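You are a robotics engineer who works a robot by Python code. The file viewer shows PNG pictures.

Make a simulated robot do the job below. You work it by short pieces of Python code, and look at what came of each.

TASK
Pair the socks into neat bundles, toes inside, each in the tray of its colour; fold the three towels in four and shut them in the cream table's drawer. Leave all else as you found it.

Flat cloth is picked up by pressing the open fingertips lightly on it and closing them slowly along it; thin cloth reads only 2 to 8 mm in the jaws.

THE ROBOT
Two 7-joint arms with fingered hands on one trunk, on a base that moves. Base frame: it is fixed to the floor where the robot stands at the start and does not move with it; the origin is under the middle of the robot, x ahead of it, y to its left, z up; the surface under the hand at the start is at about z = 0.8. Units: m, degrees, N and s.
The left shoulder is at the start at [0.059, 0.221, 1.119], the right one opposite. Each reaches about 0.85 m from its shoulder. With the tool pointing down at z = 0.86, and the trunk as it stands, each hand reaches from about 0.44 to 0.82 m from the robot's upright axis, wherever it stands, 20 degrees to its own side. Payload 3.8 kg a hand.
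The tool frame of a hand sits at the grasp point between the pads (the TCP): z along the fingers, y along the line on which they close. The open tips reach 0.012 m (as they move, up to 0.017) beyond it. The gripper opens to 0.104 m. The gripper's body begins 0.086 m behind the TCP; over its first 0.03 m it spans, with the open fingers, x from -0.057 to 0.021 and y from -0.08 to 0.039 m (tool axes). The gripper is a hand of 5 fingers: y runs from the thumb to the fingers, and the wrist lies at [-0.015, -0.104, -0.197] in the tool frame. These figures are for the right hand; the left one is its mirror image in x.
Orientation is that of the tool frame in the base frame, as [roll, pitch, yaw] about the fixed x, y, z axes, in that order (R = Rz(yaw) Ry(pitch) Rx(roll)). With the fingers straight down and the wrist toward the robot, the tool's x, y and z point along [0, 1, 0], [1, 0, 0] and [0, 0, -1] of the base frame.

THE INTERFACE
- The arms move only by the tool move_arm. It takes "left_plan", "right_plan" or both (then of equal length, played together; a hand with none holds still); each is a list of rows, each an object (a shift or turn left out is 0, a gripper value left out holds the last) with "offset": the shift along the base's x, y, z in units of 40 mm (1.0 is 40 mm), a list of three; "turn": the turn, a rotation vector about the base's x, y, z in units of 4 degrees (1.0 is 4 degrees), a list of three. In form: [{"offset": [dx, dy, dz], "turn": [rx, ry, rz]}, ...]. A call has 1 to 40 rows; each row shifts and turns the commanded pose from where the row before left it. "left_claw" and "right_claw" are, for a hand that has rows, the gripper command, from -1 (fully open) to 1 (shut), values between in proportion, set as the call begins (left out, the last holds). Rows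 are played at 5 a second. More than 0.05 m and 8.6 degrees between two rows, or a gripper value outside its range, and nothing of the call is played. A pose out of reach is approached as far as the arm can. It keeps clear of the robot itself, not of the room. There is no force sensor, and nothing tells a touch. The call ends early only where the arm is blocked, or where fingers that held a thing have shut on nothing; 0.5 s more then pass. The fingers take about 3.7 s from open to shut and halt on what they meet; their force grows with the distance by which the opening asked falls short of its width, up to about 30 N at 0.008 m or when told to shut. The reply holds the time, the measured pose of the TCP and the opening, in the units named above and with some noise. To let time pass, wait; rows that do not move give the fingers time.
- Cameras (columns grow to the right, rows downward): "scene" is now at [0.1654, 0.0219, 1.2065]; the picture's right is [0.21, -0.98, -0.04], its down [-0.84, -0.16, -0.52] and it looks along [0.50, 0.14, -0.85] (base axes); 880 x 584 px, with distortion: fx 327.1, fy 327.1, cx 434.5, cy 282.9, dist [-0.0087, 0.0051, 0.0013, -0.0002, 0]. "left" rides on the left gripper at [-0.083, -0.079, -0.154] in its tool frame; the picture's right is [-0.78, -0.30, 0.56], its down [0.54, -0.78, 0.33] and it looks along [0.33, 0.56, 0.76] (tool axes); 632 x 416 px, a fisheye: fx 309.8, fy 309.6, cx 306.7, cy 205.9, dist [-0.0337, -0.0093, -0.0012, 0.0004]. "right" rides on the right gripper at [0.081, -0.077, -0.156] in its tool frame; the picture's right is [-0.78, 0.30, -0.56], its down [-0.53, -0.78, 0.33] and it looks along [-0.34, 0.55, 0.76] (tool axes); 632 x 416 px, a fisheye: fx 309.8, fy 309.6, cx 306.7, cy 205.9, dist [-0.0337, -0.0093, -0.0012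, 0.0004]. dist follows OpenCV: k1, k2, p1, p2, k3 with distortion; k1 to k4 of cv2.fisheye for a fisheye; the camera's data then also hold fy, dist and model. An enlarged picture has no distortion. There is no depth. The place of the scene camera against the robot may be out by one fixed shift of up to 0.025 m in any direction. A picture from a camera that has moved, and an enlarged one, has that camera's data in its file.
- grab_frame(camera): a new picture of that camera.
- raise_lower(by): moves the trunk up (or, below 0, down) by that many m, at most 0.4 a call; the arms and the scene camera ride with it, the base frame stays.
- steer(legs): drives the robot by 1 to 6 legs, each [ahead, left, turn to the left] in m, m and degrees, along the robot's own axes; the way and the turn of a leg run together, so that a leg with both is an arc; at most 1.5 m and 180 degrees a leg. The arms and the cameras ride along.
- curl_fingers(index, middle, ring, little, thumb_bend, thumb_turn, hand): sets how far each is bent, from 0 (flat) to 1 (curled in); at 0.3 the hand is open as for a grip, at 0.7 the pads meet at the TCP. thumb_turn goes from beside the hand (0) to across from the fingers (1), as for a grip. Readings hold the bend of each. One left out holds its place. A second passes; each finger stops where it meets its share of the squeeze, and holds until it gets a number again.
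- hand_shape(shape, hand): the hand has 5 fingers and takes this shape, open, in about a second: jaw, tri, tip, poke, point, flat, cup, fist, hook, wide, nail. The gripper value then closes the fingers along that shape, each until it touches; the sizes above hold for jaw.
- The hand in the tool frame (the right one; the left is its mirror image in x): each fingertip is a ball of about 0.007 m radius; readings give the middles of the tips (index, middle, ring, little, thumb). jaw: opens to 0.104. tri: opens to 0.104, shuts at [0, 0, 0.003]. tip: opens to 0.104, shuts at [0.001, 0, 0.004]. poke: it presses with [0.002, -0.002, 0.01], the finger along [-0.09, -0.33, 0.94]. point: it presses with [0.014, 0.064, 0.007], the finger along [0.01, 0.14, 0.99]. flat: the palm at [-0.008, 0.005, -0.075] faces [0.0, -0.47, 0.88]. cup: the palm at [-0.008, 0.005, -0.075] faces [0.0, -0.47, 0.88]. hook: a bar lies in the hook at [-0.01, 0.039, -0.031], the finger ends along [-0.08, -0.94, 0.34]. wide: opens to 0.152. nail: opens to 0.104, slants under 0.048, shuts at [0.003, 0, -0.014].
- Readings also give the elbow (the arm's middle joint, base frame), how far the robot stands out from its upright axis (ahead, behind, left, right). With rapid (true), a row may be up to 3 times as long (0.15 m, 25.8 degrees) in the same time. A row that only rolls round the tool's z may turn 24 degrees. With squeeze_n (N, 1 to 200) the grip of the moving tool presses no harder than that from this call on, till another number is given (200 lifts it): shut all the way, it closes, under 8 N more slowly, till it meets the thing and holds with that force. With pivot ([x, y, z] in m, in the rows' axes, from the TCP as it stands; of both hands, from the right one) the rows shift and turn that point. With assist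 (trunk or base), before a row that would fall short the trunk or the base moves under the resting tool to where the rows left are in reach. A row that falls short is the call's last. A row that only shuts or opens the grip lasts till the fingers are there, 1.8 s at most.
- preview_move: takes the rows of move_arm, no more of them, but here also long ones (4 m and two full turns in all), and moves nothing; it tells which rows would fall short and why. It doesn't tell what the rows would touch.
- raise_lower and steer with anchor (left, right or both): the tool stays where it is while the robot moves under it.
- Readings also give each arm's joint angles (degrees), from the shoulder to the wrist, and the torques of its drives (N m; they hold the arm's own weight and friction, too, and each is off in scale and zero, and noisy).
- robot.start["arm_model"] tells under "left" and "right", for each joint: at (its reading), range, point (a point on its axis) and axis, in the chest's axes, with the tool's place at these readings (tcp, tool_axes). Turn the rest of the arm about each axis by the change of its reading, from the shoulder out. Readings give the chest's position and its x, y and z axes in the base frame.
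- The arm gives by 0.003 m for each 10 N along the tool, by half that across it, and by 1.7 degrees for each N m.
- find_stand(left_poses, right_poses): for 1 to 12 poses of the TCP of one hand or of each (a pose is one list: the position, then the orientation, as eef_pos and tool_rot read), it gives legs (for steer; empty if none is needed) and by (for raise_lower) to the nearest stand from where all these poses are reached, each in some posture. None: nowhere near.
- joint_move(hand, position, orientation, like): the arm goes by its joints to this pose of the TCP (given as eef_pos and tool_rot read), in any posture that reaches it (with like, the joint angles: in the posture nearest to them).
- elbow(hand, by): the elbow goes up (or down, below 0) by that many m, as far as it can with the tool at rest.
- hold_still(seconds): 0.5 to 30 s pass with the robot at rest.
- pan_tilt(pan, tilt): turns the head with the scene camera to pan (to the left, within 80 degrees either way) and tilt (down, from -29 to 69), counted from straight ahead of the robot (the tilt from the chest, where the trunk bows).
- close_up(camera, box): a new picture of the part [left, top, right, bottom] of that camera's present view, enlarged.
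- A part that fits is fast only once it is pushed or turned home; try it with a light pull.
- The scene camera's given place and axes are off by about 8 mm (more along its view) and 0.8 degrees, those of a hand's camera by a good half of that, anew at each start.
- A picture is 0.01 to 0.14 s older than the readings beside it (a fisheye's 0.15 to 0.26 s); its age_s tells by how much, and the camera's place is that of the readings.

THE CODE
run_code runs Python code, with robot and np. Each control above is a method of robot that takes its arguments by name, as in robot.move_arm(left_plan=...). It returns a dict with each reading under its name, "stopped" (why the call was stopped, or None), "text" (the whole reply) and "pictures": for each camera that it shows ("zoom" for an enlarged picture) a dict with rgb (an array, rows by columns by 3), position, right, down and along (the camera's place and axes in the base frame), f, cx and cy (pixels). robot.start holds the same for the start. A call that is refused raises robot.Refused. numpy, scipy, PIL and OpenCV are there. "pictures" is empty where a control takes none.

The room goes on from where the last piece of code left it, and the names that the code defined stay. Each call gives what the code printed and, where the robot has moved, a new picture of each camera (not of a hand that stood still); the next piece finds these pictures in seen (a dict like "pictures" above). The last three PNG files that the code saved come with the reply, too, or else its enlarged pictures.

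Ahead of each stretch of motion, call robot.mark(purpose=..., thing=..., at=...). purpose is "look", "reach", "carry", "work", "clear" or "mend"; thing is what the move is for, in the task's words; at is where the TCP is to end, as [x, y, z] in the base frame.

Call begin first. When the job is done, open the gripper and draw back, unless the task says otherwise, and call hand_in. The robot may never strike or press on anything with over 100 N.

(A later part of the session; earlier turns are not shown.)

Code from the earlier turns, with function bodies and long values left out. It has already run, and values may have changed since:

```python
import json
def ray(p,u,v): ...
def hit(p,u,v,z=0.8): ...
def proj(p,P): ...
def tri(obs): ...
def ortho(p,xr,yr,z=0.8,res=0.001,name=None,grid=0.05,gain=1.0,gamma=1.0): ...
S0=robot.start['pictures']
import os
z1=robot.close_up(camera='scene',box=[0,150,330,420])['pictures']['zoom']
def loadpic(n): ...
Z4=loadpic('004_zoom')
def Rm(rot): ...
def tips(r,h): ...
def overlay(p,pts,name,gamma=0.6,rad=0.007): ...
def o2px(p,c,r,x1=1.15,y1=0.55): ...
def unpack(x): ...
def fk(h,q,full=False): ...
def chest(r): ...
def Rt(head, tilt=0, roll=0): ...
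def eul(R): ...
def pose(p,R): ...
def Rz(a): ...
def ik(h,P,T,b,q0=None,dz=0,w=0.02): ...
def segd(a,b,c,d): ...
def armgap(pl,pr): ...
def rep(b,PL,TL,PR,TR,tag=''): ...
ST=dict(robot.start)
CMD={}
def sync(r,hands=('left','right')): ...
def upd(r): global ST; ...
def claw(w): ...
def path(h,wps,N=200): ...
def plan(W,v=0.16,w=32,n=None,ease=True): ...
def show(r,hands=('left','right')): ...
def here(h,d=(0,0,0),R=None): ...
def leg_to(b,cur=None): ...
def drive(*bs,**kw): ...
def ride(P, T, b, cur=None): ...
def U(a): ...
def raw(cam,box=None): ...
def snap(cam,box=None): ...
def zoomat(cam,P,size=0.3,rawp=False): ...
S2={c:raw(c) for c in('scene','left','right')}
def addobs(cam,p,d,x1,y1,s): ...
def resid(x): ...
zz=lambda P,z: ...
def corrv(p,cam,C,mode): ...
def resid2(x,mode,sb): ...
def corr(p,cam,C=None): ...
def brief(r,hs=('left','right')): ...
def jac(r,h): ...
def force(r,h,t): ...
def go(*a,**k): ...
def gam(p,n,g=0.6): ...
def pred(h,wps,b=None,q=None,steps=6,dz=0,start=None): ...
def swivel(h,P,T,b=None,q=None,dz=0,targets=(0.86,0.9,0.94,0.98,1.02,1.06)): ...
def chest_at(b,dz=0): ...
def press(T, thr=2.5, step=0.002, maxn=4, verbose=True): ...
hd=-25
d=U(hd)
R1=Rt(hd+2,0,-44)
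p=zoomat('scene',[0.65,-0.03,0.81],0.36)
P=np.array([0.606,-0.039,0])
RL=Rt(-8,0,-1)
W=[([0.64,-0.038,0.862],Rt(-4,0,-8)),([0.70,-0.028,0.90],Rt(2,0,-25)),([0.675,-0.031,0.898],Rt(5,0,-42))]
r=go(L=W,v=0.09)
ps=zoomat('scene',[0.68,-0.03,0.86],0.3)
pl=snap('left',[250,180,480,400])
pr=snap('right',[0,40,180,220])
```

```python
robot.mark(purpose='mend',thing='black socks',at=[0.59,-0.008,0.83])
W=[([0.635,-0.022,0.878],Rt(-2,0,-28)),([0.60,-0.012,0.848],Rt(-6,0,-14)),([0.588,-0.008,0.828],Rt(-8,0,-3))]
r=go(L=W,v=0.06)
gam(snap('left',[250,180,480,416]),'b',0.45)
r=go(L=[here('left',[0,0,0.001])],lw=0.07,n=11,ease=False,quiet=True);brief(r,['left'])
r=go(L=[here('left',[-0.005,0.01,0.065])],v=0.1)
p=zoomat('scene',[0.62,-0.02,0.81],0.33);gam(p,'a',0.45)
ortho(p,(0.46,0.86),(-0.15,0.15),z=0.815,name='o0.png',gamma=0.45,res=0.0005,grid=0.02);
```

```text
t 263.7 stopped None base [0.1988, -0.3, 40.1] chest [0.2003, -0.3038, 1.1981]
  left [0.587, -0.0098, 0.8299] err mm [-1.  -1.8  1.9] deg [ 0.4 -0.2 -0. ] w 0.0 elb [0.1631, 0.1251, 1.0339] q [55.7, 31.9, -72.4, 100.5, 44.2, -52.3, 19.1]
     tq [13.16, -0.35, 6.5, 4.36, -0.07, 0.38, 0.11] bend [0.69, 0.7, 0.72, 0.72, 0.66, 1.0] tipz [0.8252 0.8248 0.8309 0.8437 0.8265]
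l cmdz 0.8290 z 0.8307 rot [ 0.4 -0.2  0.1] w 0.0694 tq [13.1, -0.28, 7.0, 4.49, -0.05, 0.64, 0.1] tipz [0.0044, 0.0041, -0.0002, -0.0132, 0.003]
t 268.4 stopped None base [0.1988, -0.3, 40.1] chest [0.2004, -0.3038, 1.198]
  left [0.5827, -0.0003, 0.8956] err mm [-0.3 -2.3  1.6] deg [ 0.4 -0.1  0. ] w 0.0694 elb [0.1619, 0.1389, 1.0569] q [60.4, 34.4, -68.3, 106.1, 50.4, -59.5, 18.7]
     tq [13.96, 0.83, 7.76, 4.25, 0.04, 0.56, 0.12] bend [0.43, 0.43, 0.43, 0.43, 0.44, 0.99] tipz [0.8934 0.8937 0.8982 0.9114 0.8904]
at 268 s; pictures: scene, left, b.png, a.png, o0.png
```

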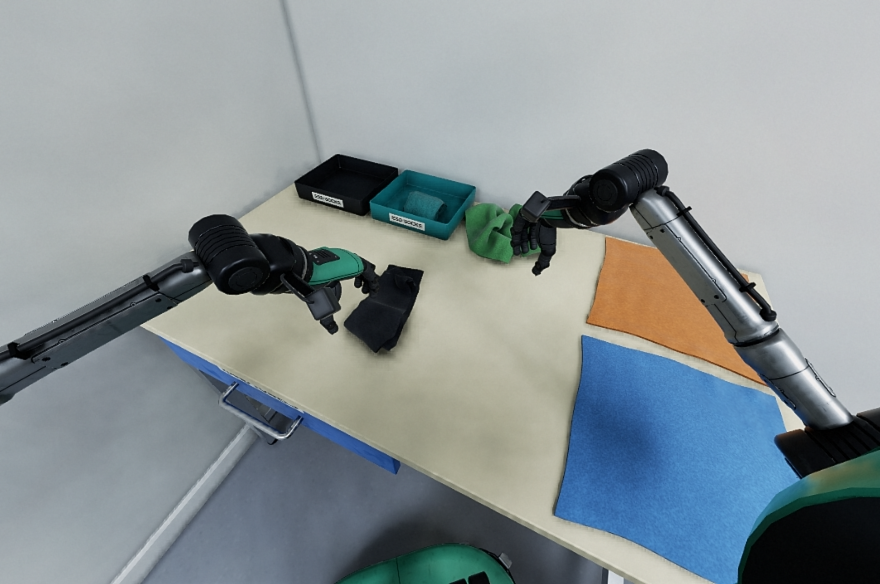

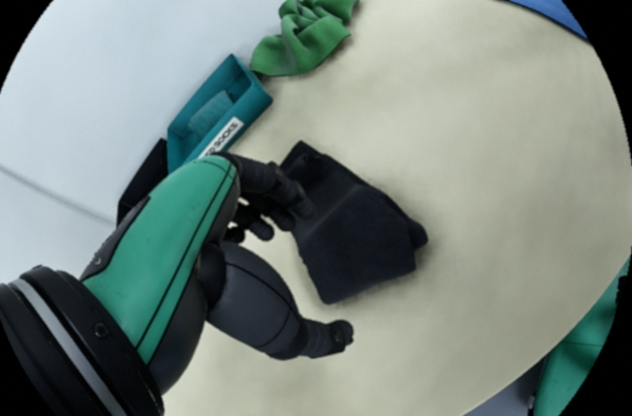

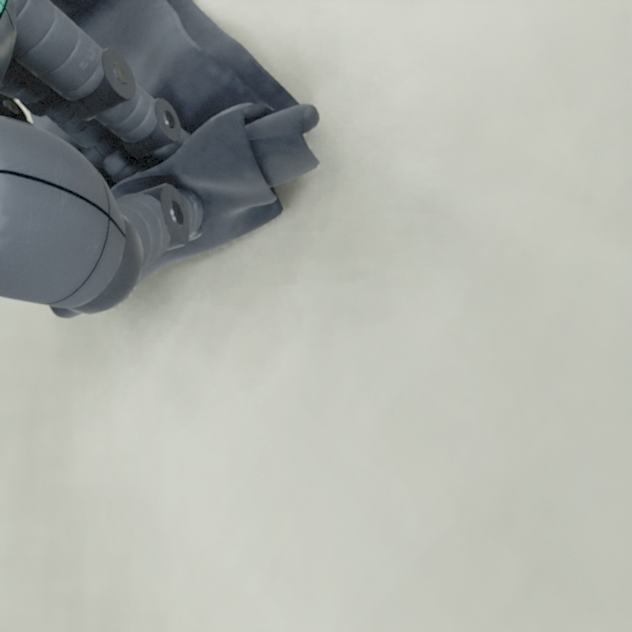

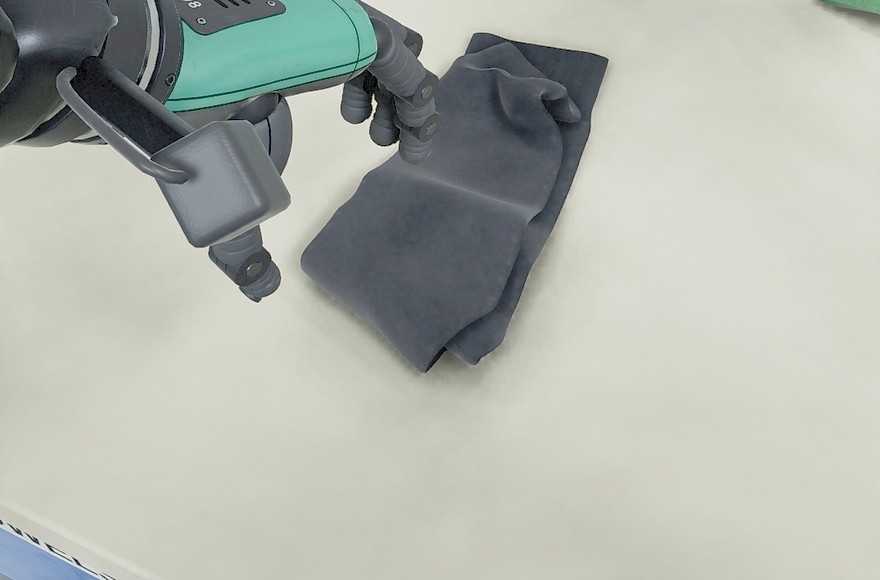

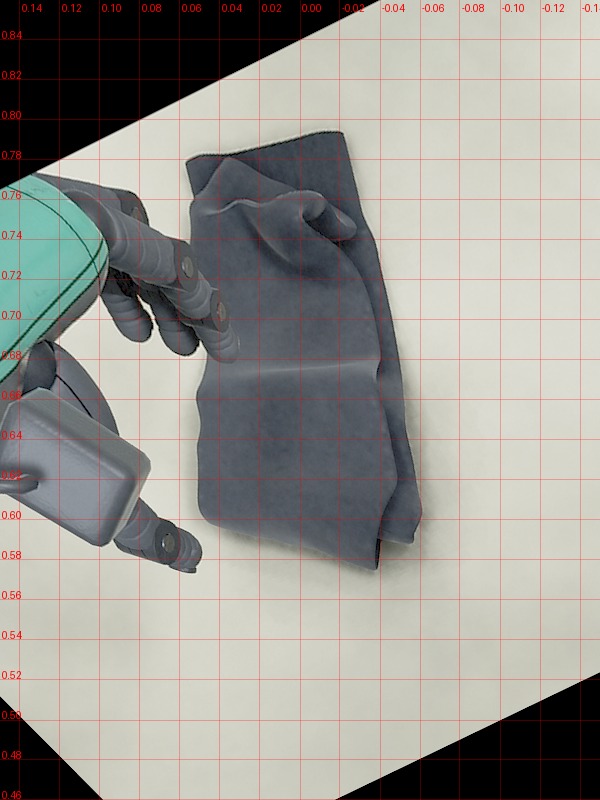

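```python
gam(snap('right',[0,50,130,180]),'a',0.4);gam(snap('left',[330,170,450,290]),'b',0.4);gam(snap('scene',[360,300,430,360]),'c',0.4)
gam(ps,'d',0.4)
print(tri([(ps,380,483),(pr,192,505)]),tri([(ps,455,420),(pr,303,528)]))
```

```text
(array([ 0.6111, -0.0316,  0.8087]), [0.003497403866146551, 0.00349740386614657]) (array([ 0.6594, -0.0426,  0.8013]), [0.0022177642121766527, 0.0022177642121766522])
at 268 s; pictures: b.png, c.png, d.png
```

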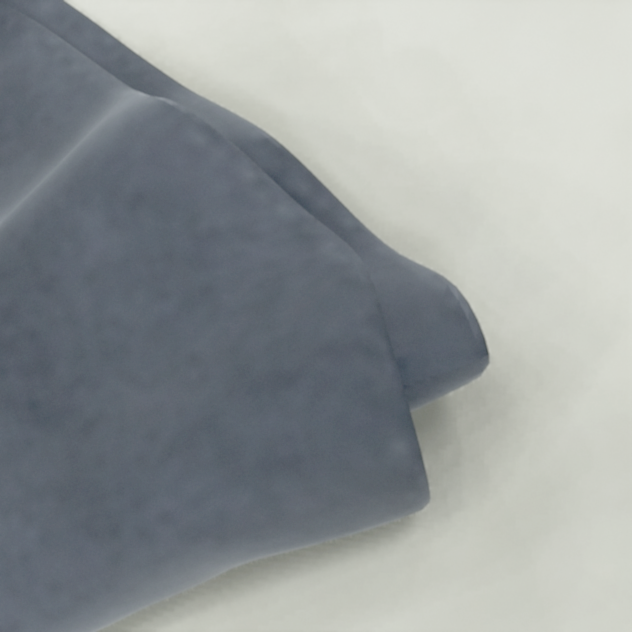

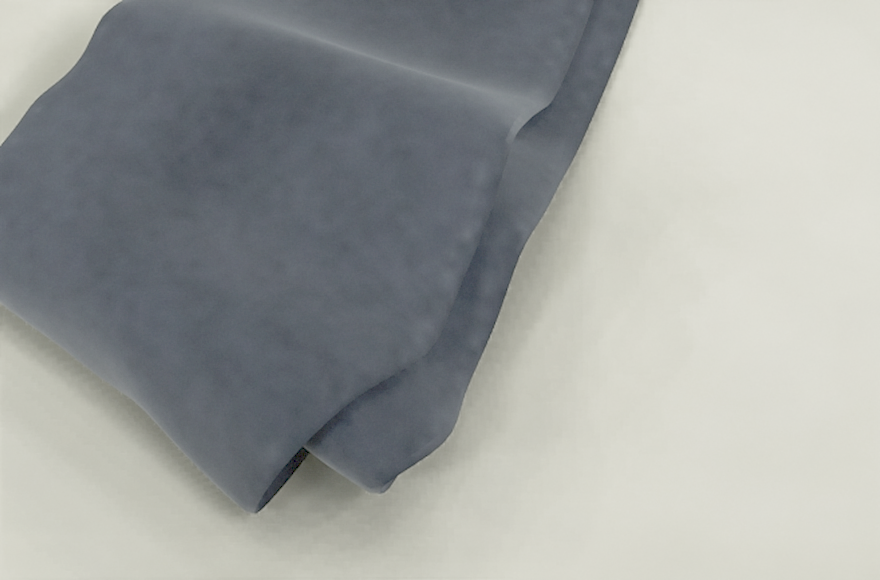

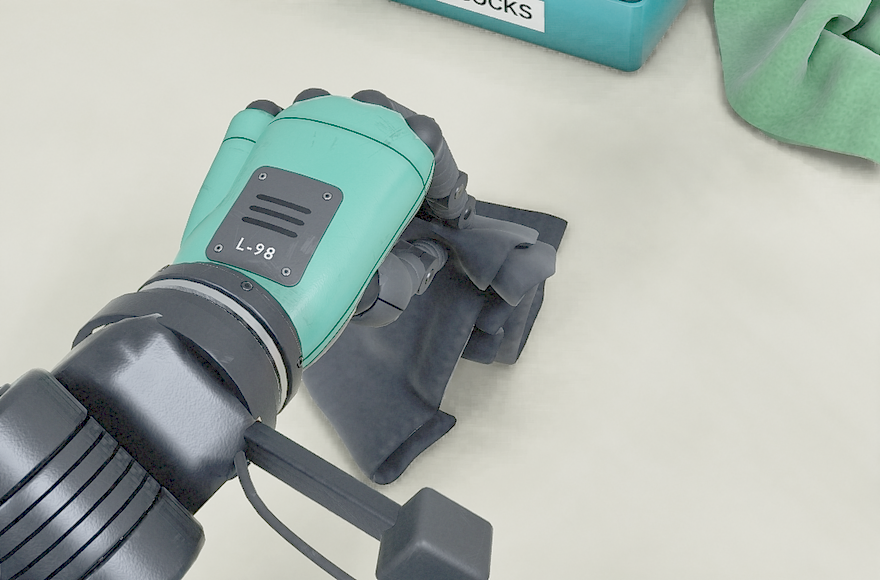

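```python
P=np.array([0.626,-0.006,0]);RL=Rt(2,0,-1)
robot.mark(purpose='reach',thing='black sock bundle',at=[0.626,-0.006,0.814])
r=go(L=[(zz(P,0.875),RL),(zz(P,0.85),RL)],lw=0.1,v=0.06,quiet=True)
r=go(L=[(zz(P,0.8135),RL)],v=0.06)
robot.mark(purpose='carry',thing='black sock bundle',at=[1.03,0.31,0.84])
r=go(L=[here('left',[0,0,0.001])],lw=0.028,n=14,ease=False,quiet=True);brief(r,['left'])
gam(snap('left',[230,150,480,400]),'d',0.45)
r=go(L=[here('left',[0.005,0,0.06]),([0.66,0.0,0.955],Rt(2,0,-3))],v=0.1)
ps=zoomat('scene',[0.66,0.0,0.91],0.28);gam(ps,'a',0.4);gam(snap('left',[230,150,480,400]),'b',0.4);gam(snap('right',[0,0,150,150]),'c',0.4)
```

```text
t 272.1 stopped None base [0.1988, -0.3, 40.1] chest [0.2003, -0.3039, 1.1983]
  left [0.6253, -0.0085, 0.8152] err mm [-0.7 -2.5  1.7] deg [ 0.1  0.1 -0.1] w 0.0949 elb [0.2038, 0.102, 1.027] q [56.8, 22.7, -72.9, 90.2, 37.5, -55.9, 29.0]
     tq [13.84, -1.66, 6.63, 4.53, -0.16, 0.62, 0.08] bend [0.32, 0.32, 0.31, 0.32, 0.34, 0.98] tipz [0.8134 0.8127 0.816  0.8344 0.8126]
l cmdz 0.8145 z 0.8162 rot [ 0.1  0.  -0.1] w 0.0217 tq [13.86, -1.19, 6.49, 4.67, -0.11, 0.52, 0.09] tipz [0.0043, 0.004, 0.0002, -0.0126, 0.0027]
t 278.6 stopped None base [0.1988, -0.3, 40.1] chest [0.2005, -0.3037, 1.1976]
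  left [0.6594, -0.002, 0.957] err mm [-0.6 -2.   2. ] deg [ 0.2  0.3 -0.1] w 0.0205 elb [0.2411, 0.1139, 1.08] q [69.3, 19.5, -65.9, 92.0, 47.7, -68.5, 26.9]
     tq [16.01, -1.72, 7.46, 3.57, -0.29, 0.6, 0.14] bend [0.62, 0.62, 0.66, 0.67, 0.62, 1.0] tipz [0.9535 0.9539 0.9575 0.9704 0.9536]
at 279 s; pictures: scene, left, a.png, b.png, c.png
```

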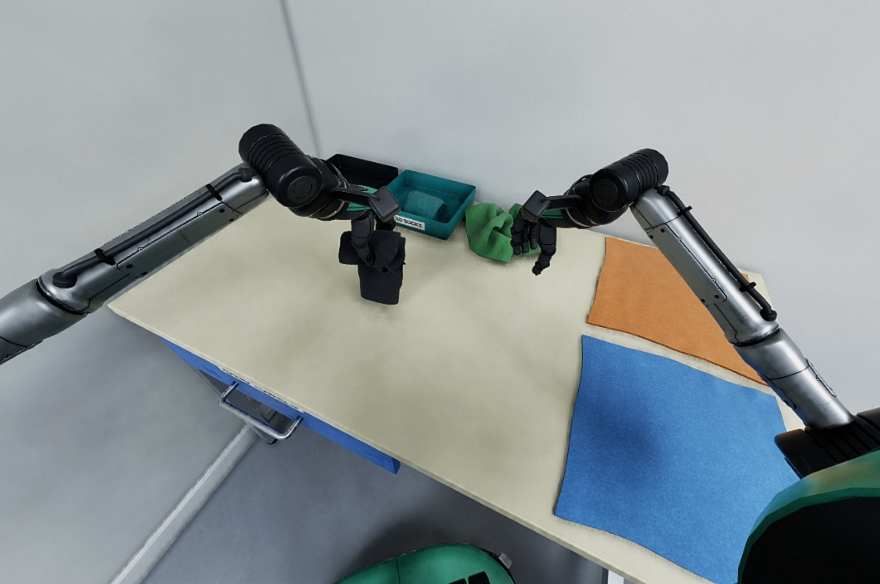

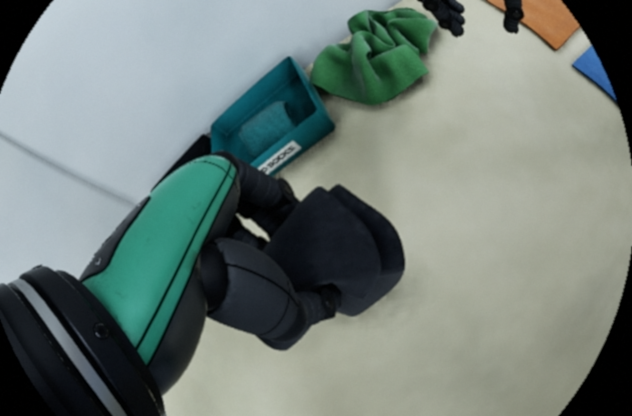

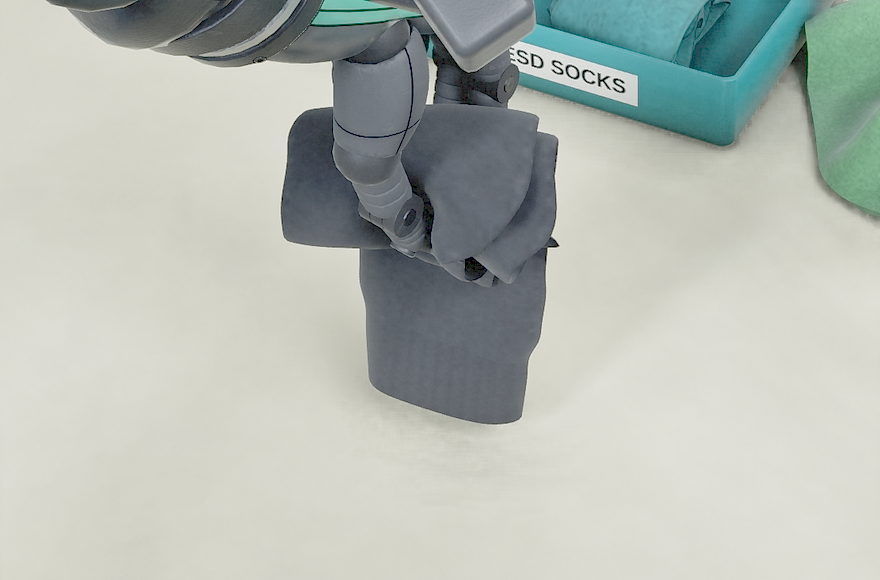

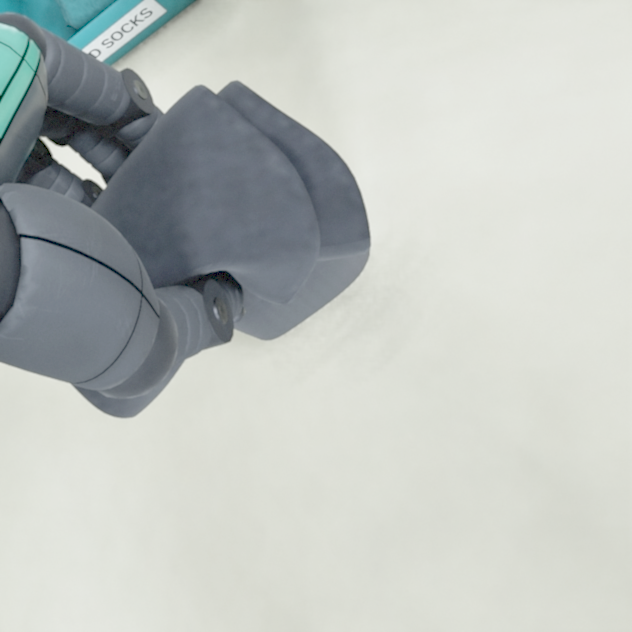

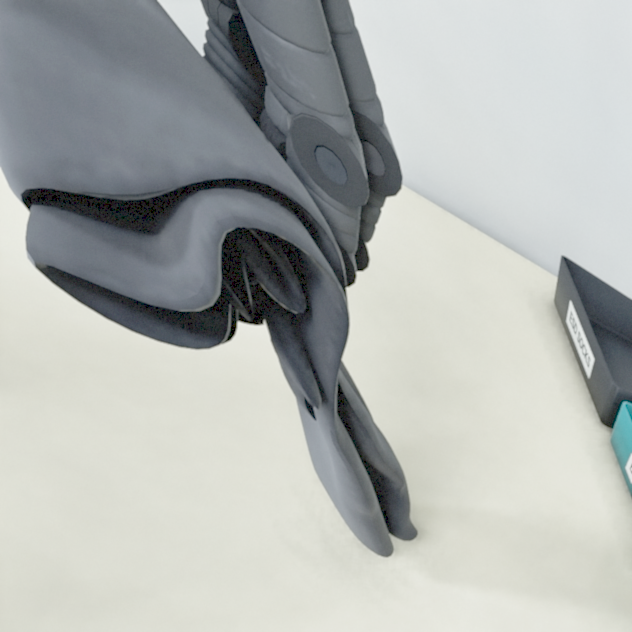

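```python
print(tri([(ps,520,418),(snap('right',[0,0,150,150]),385,555)]))
b=(0.22,-0.03,-15)
st=ride(*CMD['left'],ST['robot x, y, heading'],cur=b);print(st[0])
RT=Rt(6,0,-3)
W=[([0.83,0.08,1.0],Rt(-15,0,-3)),([0.95,0.30,0.99],RT),([0.975,0.305,0.955],RT),([0.995,0.308,0.915],Rt(6,0,-7)),([1.02,0.311,0.875],Rt(6,0,-13)),([1.032,0.313,0.843],Rt(6,0,-16))]
pred('left',W,b=b,start=st)
r=drive(b)
r=upd(robot.pan_tilt(pan=20,tilt=42))
go(L=W,v=0.17,dry=True)
p=snap('scene');ortho(p,(0.85,1.25),(-0.1,0.5),z=0.85,name='o0.png',gamma=0.5,res=0.0007,grid=0.05);
```

```text
(array([ 0.6843, -0.0137,  0.8161]), [0.003638064769531518, 0.0036380647695313205])
[ 0.7299 -0.2366  0.955 ]
left [0.83 0.08 1.  ] err 0.0 q [ 62.  62. -51. 108.  52. -72.  41.] elbow [0.515 0.37  1.123] minz 1.080
left [0.95 0.3  0.99] err 0.0 q [ 66.  63. -48.  72.  56. -63.  26.] elbow [0.516 0.373 1.135] minz 1.127
left [0.975 0.305 0.955] err 0.0 q [ 66.  57. -49.  61.  55. -58.  22.] elbow [0.534 0.35  1.124] minz 1.124
left [0.995 0.308 0.915] err 0.0 q [ 64.  53. -50.  54.  53. -48.  21.] elbow [0.538 0.337 1.109] minz 1.109
left [1.02  0.311 0.875] err 0.0 q [ 62.  48. -50.  44.  50. -35.  20.] elbow [0.547 0.314 1.092] minz 1.092
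left [1.032 0.313 0.843] err 0.0 q [ 62.  42. -50.  33.  52. -26.  15.] elbow [0.558 0.288 1.083] minz 1.083
t 293.2 stopped stopped in leg 1: the robot was blocked; the commanded pose is now the measured one base [0.2176, -0.0448, -12.1] chest [0.2177, -0.0471, 1.1976]
  left [0.7373, -0.2252, 0.957] err mm [0. 0. 0.] deg [0. 0. 0.] w 0.0205 elb [0.5729, 0.1772, 1.0801] q [69.3, 19.5, -65.9, 92.0, 47.6, -68.5, 27.0]
     tq [15.59, -1.28, 7.39, 3.77, -0.19, 0.59, 0.08] bend [0.62, 0.63, 0.66, 0.67, 0.62, 1.0] tipz [0.9535 0.9539 0.9575 0.9704 0.9536]
  right [0.6495, -0.4712, 0.9307] err mm [0. 0. 0.] deg [0. 0. 0.] w 0.0397 elb [0.2399, -0.4919, 1.0031] q [18.7, 46.3, -3.3, 112.4, 43.1, -79.7, 14.1]
     tq [11.69, 7.34, 5.95, 6.11, -0.34, 0.59, -0.15] bend [0.54, 0.54, 0.55, 0.54, 0.55, 1.0] tipz [0.9268 0.9273 0.9313 0.9424 0.9275]
24 rows; every row is in reach
left fingertips at the last pose, as now bent (base frame): [[1.05, 0.308, 0.844], [1.048, 0.325, 0.844], [1.041, 0.342, 0.846], [1.036, 0.356, 0.858], [1.013, 0.31, 0.834]]
at 295 s; pictures: scene, right, left, o0.png
```

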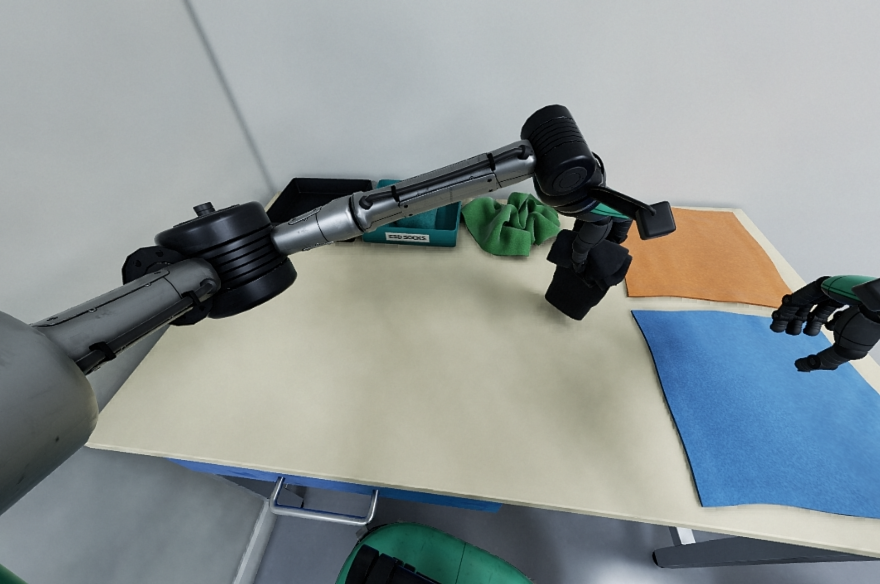

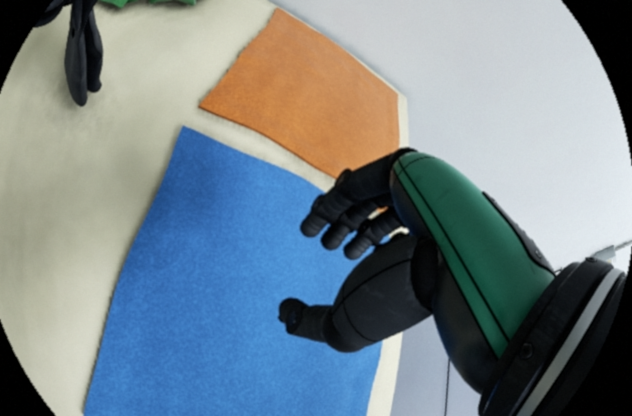

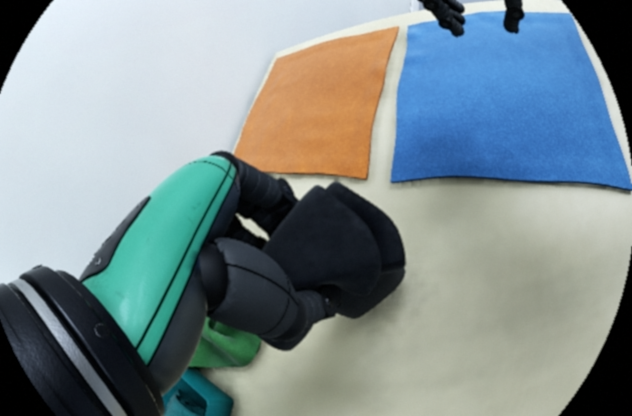

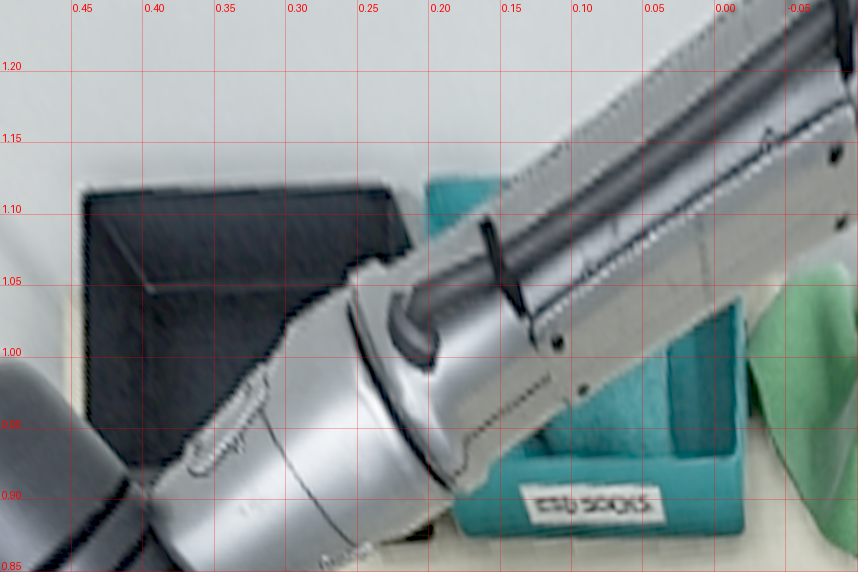

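```python
print(r['text'])
robot.mark(purpose='look',thing='drawer',at=[float(v) for v in CMD['left'][0]])
r=upd(robot.pan_tilt(pan=20,tilt=69))
gam(snap('scene',[200,250,650,584]),'a',0.6)
```

```text
t: 294.6
left_eef_pos: [0.7373, -0.225, 0.9571]
left_tool_rot: [177.2, -0.2, 39.7]
left_gripper_width: 0.0205
left_shape: jaw
left_bend: [0.62, 0.63, 0.66, 0.67, 0.62, 1.0]
left_fingertips: [[-0.0067, 0.0169, 0.0043], [0.0111, 0.0174, 0.004], [0.0279, 0.0127, 0.0002], [0.043, 0.0133, -0.0126], [-0.0016, -0.0199, 0.0025]]
left_joint angles: [69.3, 19.5, -65.9, 92.0, 47.6, -68.5, 27.0]
left_joint torques: [15.53, -1.07, 7.49, 3.86, -0.18, 0.64, 0.08]
left_elbow: [0.5729, 0.1772, 1.0801]
right_eef_pos: [0.6495, -0.471, 0.9308]
right_tool_rot: [180.0, -0.1, 82.7]
right_gripper_width: 0.0397
right_shape: jaw
right_bend: [0.54, 0.54, 0.55, 0.54, 0.55, 1.0]
right_fingertips: [[0.0054, 0.027, 0.0039], [-0.0113, 0.0271, 0.0034], [-0.0283, 0.0274, -0.0006], [-0.0426, 0.0303, -0.0118], [0.0002, -0.0283, 0.0032]]
right_joint angles: [18.7, 46.3, -3.3, 112.4, 43.1, -79.7, 14.1]
right_joint torques: [11.65, 7.48, 5.91, 6.16, -0.35, 0.58, -0.14]
right_elbow: [0.2399, -0.4919, 1.0031]
trunk travel left (down, up): [-0.269, 0.187]
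robot x, y, heading: [0.2176, -0.0448, -12.1]
stands out: [0.61, 0.34, 0.36, 0.51]
chest position: [0.2177, -0.0468, 1.1976]
chest axes: [[0.9735, -0.2087, -0.0935], [0.2096, 0.9778, 0.0001], [0.0914, -0.0197, 0.9956]]
head pan, tilt: [19.9, 41.9]
at 296 s; pictures: scene, a.png
```

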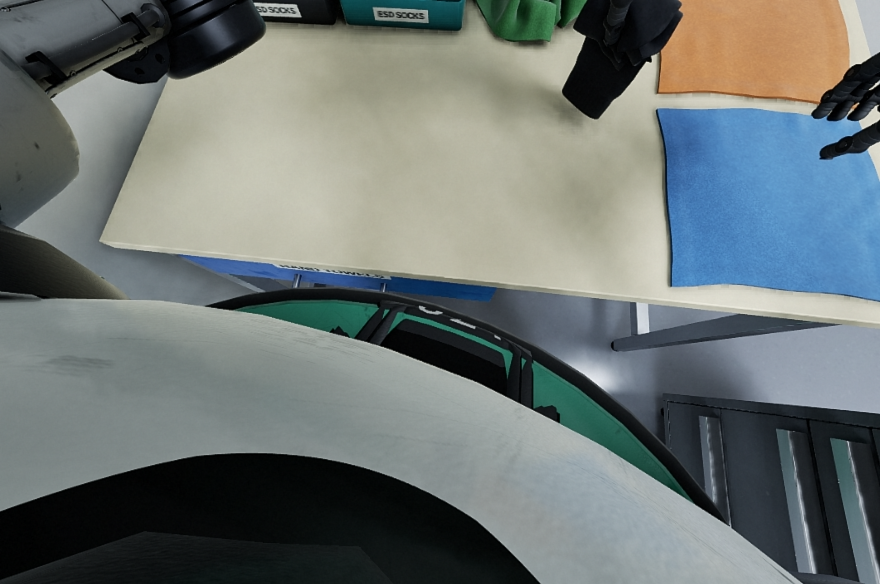

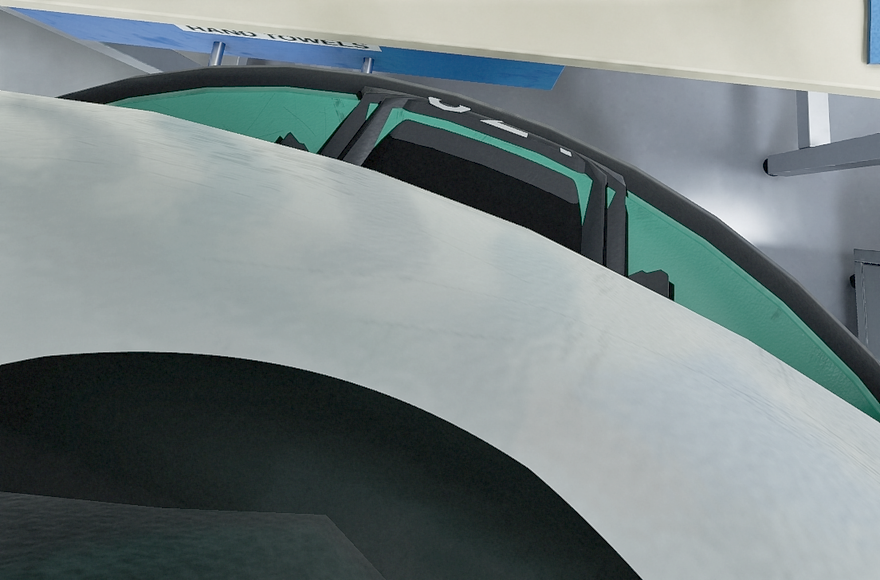

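```python
Z4c=corr({k:(np.array(v) if isinstance(v,list) else v) for k,v in Z4.items()},'scene');l2=corr(S2['left'],'left');s2=corr(S2['scene'],'scene');s0=corr(S0['scene'],'scene')
H={}
H['barL']=tri([(Z4c,322,340),(l2,445,198),(s2,176,355)]);H['barR']=tri([(Z4c,531,373),(l2,582,207),(s2,240,392)])
H['postL']=tri([(Z4c,332,291),(l2,443,161),(s2,191,338)]);H['postR']=tri([(Z4c,543,324),(l2,583,170),(s2,261,373)])
H['frontBR']=tri([(Z4c,803,399),(s2,368,432),(corr(z1,'scene'),648,512)]);H['frontBL']=tri([(Z4c,125,293),(l2,322,177)])
for k,v in H.items(): print(k,v)
fs=sorted(f for f in os.listdir('pics') if f.endswith('scene.json'));print(fs[-6:])
for f in fs[-4:]:
    d=json.load(open('pics/'+f));print(f,d['position'],d['along'])
```

```text
barL (array([0.416 , 0.2152, 0.6965]), [0.0005754804225295256, 0.0021978424745092676, 0.0020541280060406004])
barR (array([0.415 , 0.0637, 0.7063]), [0.001956915084796727, 0.0006374525502752907, 0.0015161453185664293])
postL (array([0.4531, 0.2197, 0.7009]), [0.0015505894546885282, 0.0007552098864633395, 0.002145680875469671])
postR (array([0.4544, 0.061 , 0.704 ]), [0.0008001084892044231, 0.0004341145323070026, 0.00042698453044433704])
frontBR (array([ 0.4622, -0.1312,  0.6463]), [0.0010360103273435303, 0.000865595808324501, 0.00031354986487625215])
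frontBL (array([0.4474, 0.4061, 0.654 ]), [0.0016284631833659395, 0.0016284631833660313])
['410_scene.json', '419_scene.json', '423_scene.json', '428_scene.json', '429_scene.json', '432_scene.json']
423_scene.json [0.3333, -0.23, 1.3058] [0.6465, 0.2844, -0.7079]
428_scene.json [0.3663, -0.0405, 1.3023] [0.6731, 0.1145, -0.7306]
429_scene.json [0.3663, -0.0405, 1.3023] [0.6731, 0.1145, -0.7306]
432_scene.json [0.3215, -0.0451, 1.2635] [0.2717, 0.0683, -0.96]
at 296 s; pictures: none, as the robot has not moved
```

```python
robot.mark(purpose="look",thing="black tray",at=[0.737,-0.225,0.957])
r=robot.pan_tilt(pan=20,tilt=42); upd(r)
brief(r,['left','right'])
print(CMD['left'][0])
import inspect
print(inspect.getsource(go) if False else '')
```

```text
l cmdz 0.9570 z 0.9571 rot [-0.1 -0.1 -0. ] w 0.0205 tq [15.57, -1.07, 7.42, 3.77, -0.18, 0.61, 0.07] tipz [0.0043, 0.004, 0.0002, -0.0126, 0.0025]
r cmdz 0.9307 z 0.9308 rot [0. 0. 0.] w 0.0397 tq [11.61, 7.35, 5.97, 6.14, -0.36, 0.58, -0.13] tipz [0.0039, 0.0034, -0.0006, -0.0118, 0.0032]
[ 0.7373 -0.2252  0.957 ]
at 297 s; pictures: scene
```

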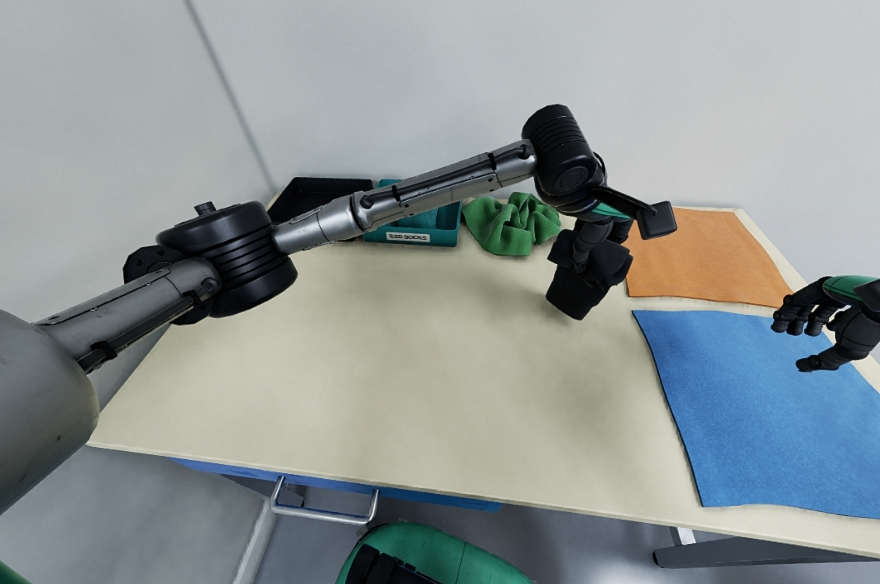

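```python
p=snap('scene',[500,180,680,340]); gam(p,'a',0.5)
for w in W: print(np.round(w[0],3))
print(pred('left',W))
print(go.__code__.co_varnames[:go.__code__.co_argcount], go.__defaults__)
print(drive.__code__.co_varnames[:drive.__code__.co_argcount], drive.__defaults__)
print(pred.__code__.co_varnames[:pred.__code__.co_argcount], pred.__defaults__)
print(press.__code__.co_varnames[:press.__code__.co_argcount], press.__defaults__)
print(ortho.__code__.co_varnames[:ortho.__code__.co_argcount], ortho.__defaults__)
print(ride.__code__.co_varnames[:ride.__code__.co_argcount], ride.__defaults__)
print(ST.keys())
```

```text
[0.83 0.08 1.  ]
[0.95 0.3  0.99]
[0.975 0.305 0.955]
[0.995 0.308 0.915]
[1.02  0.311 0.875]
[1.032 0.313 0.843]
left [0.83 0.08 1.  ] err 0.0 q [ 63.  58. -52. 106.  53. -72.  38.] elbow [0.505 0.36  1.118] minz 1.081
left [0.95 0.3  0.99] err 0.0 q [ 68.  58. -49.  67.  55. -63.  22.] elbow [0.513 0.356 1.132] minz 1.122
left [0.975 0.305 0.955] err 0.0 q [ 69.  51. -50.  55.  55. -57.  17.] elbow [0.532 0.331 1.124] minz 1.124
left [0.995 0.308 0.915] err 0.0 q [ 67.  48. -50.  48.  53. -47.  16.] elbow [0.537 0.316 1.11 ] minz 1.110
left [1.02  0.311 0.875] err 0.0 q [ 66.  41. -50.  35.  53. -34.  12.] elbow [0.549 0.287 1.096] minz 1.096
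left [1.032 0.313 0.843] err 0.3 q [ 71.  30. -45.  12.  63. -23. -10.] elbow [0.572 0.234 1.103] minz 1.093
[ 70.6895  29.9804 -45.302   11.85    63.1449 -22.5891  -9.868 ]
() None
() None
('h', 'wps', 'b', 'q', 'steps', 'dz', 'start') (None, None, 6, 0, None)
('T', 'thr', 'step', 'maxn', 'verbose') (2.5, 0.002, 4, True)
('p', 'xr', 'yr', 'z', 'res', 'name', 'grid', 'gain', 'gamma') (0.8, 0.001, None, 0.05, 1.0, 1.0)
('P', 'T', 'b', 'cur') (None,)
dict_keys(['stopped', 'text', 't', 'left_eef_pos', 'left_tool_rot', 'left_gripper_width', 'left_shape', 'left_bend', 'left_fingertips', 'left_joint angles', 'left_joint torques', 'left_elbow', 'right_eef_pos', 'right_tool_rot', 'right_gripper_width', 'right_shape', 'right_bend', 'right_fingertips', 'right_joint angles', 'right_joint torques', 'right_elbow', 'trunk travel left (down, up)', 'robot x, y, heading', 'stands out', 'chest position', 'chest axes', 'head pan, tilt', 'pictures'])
at 297 s; pictures: a.png
```

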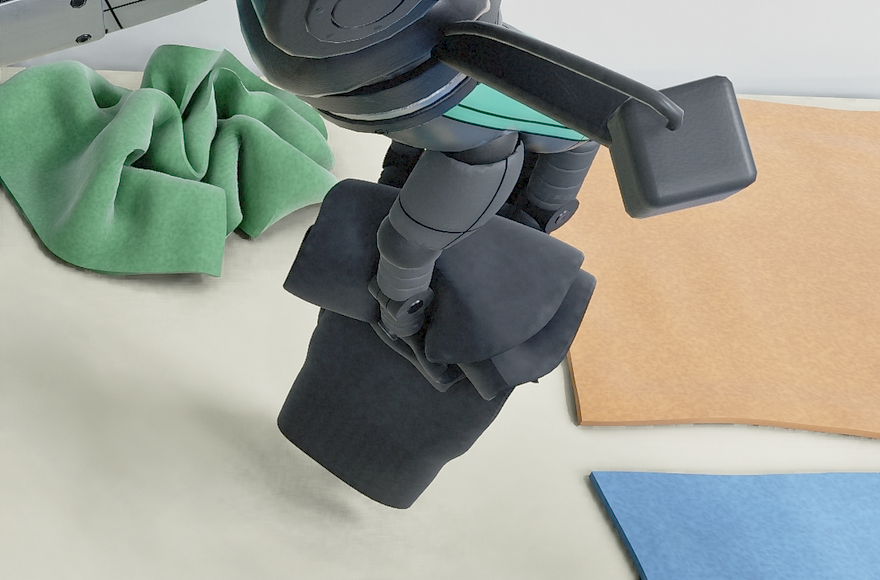

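```python
robot.mark(purpose="carry",thing="black sock bundle",at=[0.995,0.308,0.915])
W2=[([0.83,0.10,1.012],Rt(-15,0,-3)),([0.955,0.30,1.005],RT),([0.978,0.307,0.955],RT),([0.995,0.31,0.915],Rt(6,0,-7))]
r=go(L=W2,v=0.18)
brief(r,['left'])
p=snap('scene',[230,120,430,290]); gam(p,'a',0.45)
p=snap('left'); gam(p,'b',0.45)
```

```text
t 302.3 stopped None base [0.2176, -0.0448, -12.1] chest [0.2176, -0.0466, 1.1978]
  left [0.9947, 0.3102, 0.915] err mm [-0.3  0.2  0. ] deg [ 0.1 -0.2 -0. ] w 0.0201 elb [0.5359, 0.316, 1.107] q [65.9, 47.4, -47.9, 48.2, 51.8, -47.7, 15.6]
     tq [15.76, 6.36, 5.09, 4.3, 0.03, 0.7, 0.12] bend [0.62, 0.63, 0.66, 0.67, 0.62, 1.0] tipz [0.9128 0.9132 0.9164 0.9292 0.9091]
l cmdz 0.9150 z 0.915 rot [ 0.1 -0.2 -0. ] w 0.0201 tq [15.76, 6.36, 5.09, 4.3, 0.03, 0.7, 0.12] tipz [0.0043, 0.004, 0.0002, -0.0126, 0.0034]
at 303 s; pictures: scene, left, a.png, b.png
```

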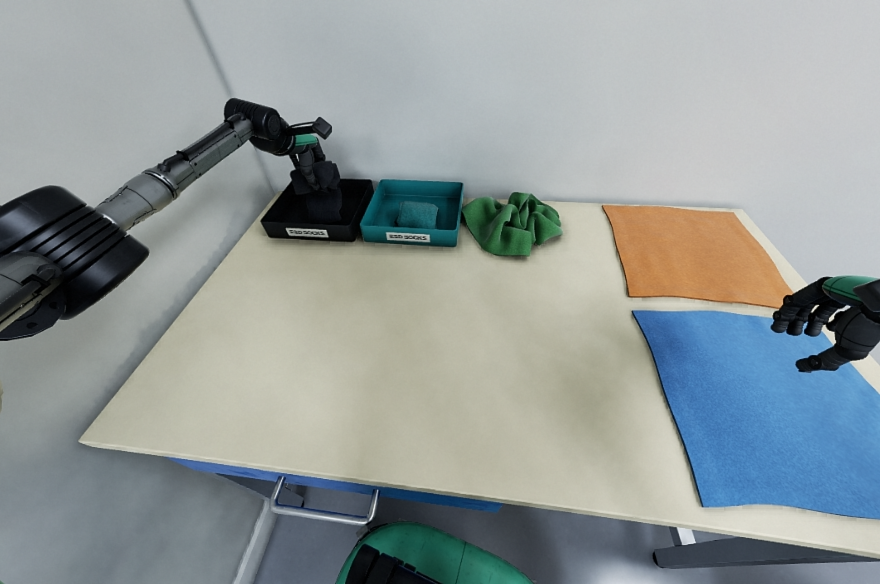

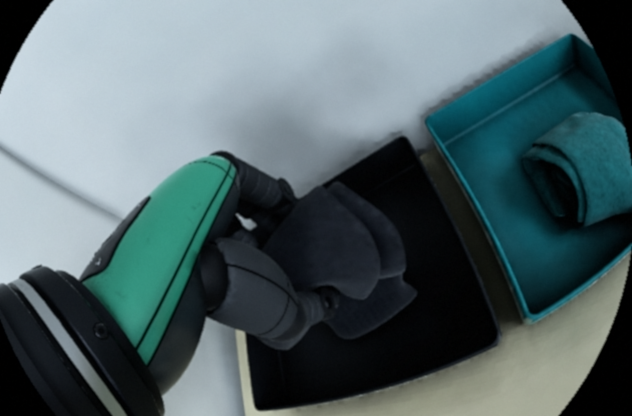

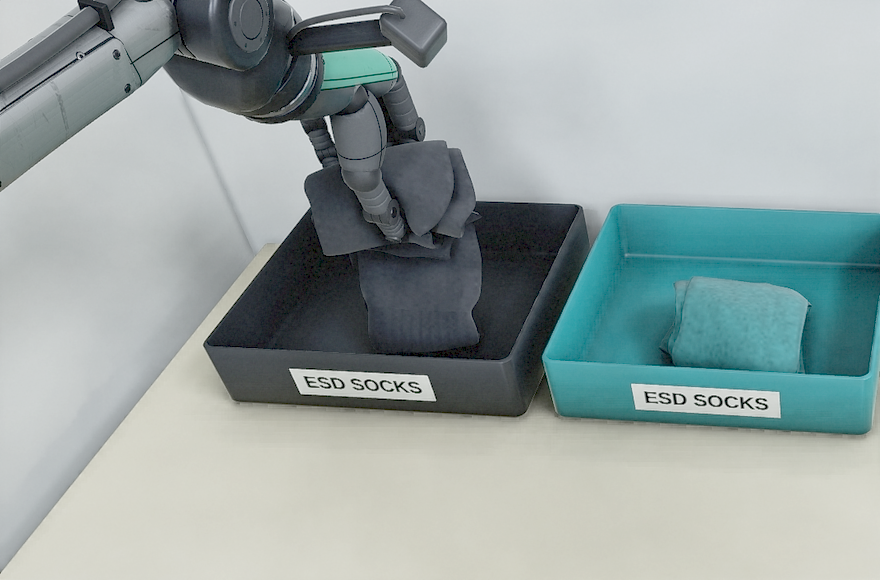

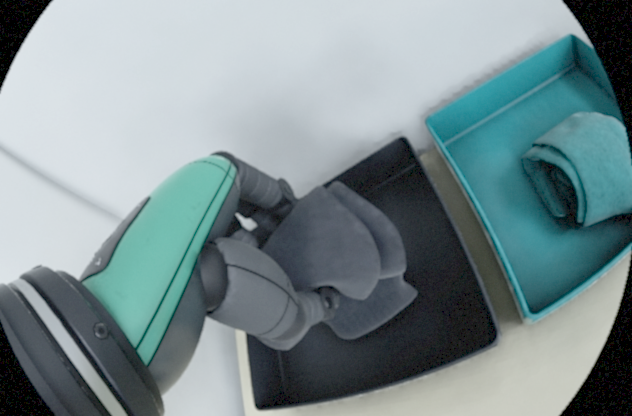

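```python
p=snap('scene',[270,140,380,250]); gam(p,'a',0.4)
print(p['rgb'].shape)
p0=snap('scene',[230,120,430,290])
for uv in [(372,351),(479,346),(360,290),(481,290),(208,343),(508,358),(582,206)]:
    print(uv,np.round(hit(p0,*uv,0.811),3),np.round(hit(p0,*uv,0.85),3))
```

```text
(580, 880, 3)
(372, 351) [0.974 0.352 0.811] [0.926 0.319 0.85 ]
(479, 346) [0.987 0.274 0.811] [0.938 0.247 0.85 ]
(360, 290) [1.048 0.392 0.811] [0.994 0.356 0.85 ]
(481, 290) [1.056 0.296 0.811] [1.001 0.268 0.85 ]
(208, 343) [0.972 0.48  0.811] [0.924 0.437 0.85 ]
(508, 358) [0.975 0.248 0.811] [0.927 0.224 0.85 ]
(582, 206) [1.183 0.25  0.811] [1.118 0.225 0.85 ]
at 303 s; pictures: a.png
```

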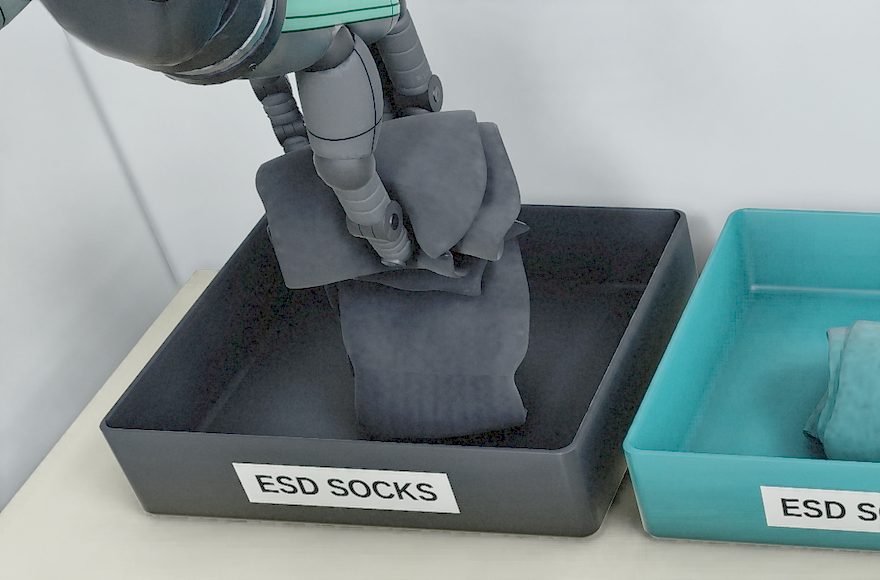

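```python
robot.mark(purpose="carry",thing="black sock bundle",at=[1.012,0.313,0.842])
r=go(L=[([1.018,0.312,0.878],Rt(6,0,-12)),([1.027,0.313,0.850],Rt(6,0,-15)),([1.012,0.312,0.842],Rt(6,0,-11))],v=0.08)
brief(r,['left'])
p=snap('scene',[270,140,380,250]); gam(p,'a',0.4)
p=snap('left'); gam(p,'b',0.45)
```

```text
t 304.6 stopped None base [0.2176, -0.0448, -12.1] chest [0.2176, -0.0466, 1.1976]
  left [1.0113, 0.312, 0.8417] err mm [-0.7  0.  -0.3] deg [ 0.1 -0.1 -0.1] w 0.0201 elb [0.55, 0.275, 1.086] q [64.1, 38.2, -46.5, 30.6, 53.1, -32.3, 7.1]
     tq [17.08, 5.01, 3.35, 4.15, 0.25, 0.83, 0.06] bend [0.62, 0.63, 0.66, 0.67, 0.62, 1.0] tipz [0.8407 0.8411 0.8438 0.8567 0.8345]
l cmdz 0.8420 z 0.8417 rot [ 0.1 -0.1 -0.1] w 0.0201 tq [17.08, 5.01, 3.35, 4.15, 0.25, 0.83, 0.06] tipz [0.0043, 0.004, 0.0002, -0.0126, 0.0034]
at 305 s; pictures: scene, left, a.png, b.png
```

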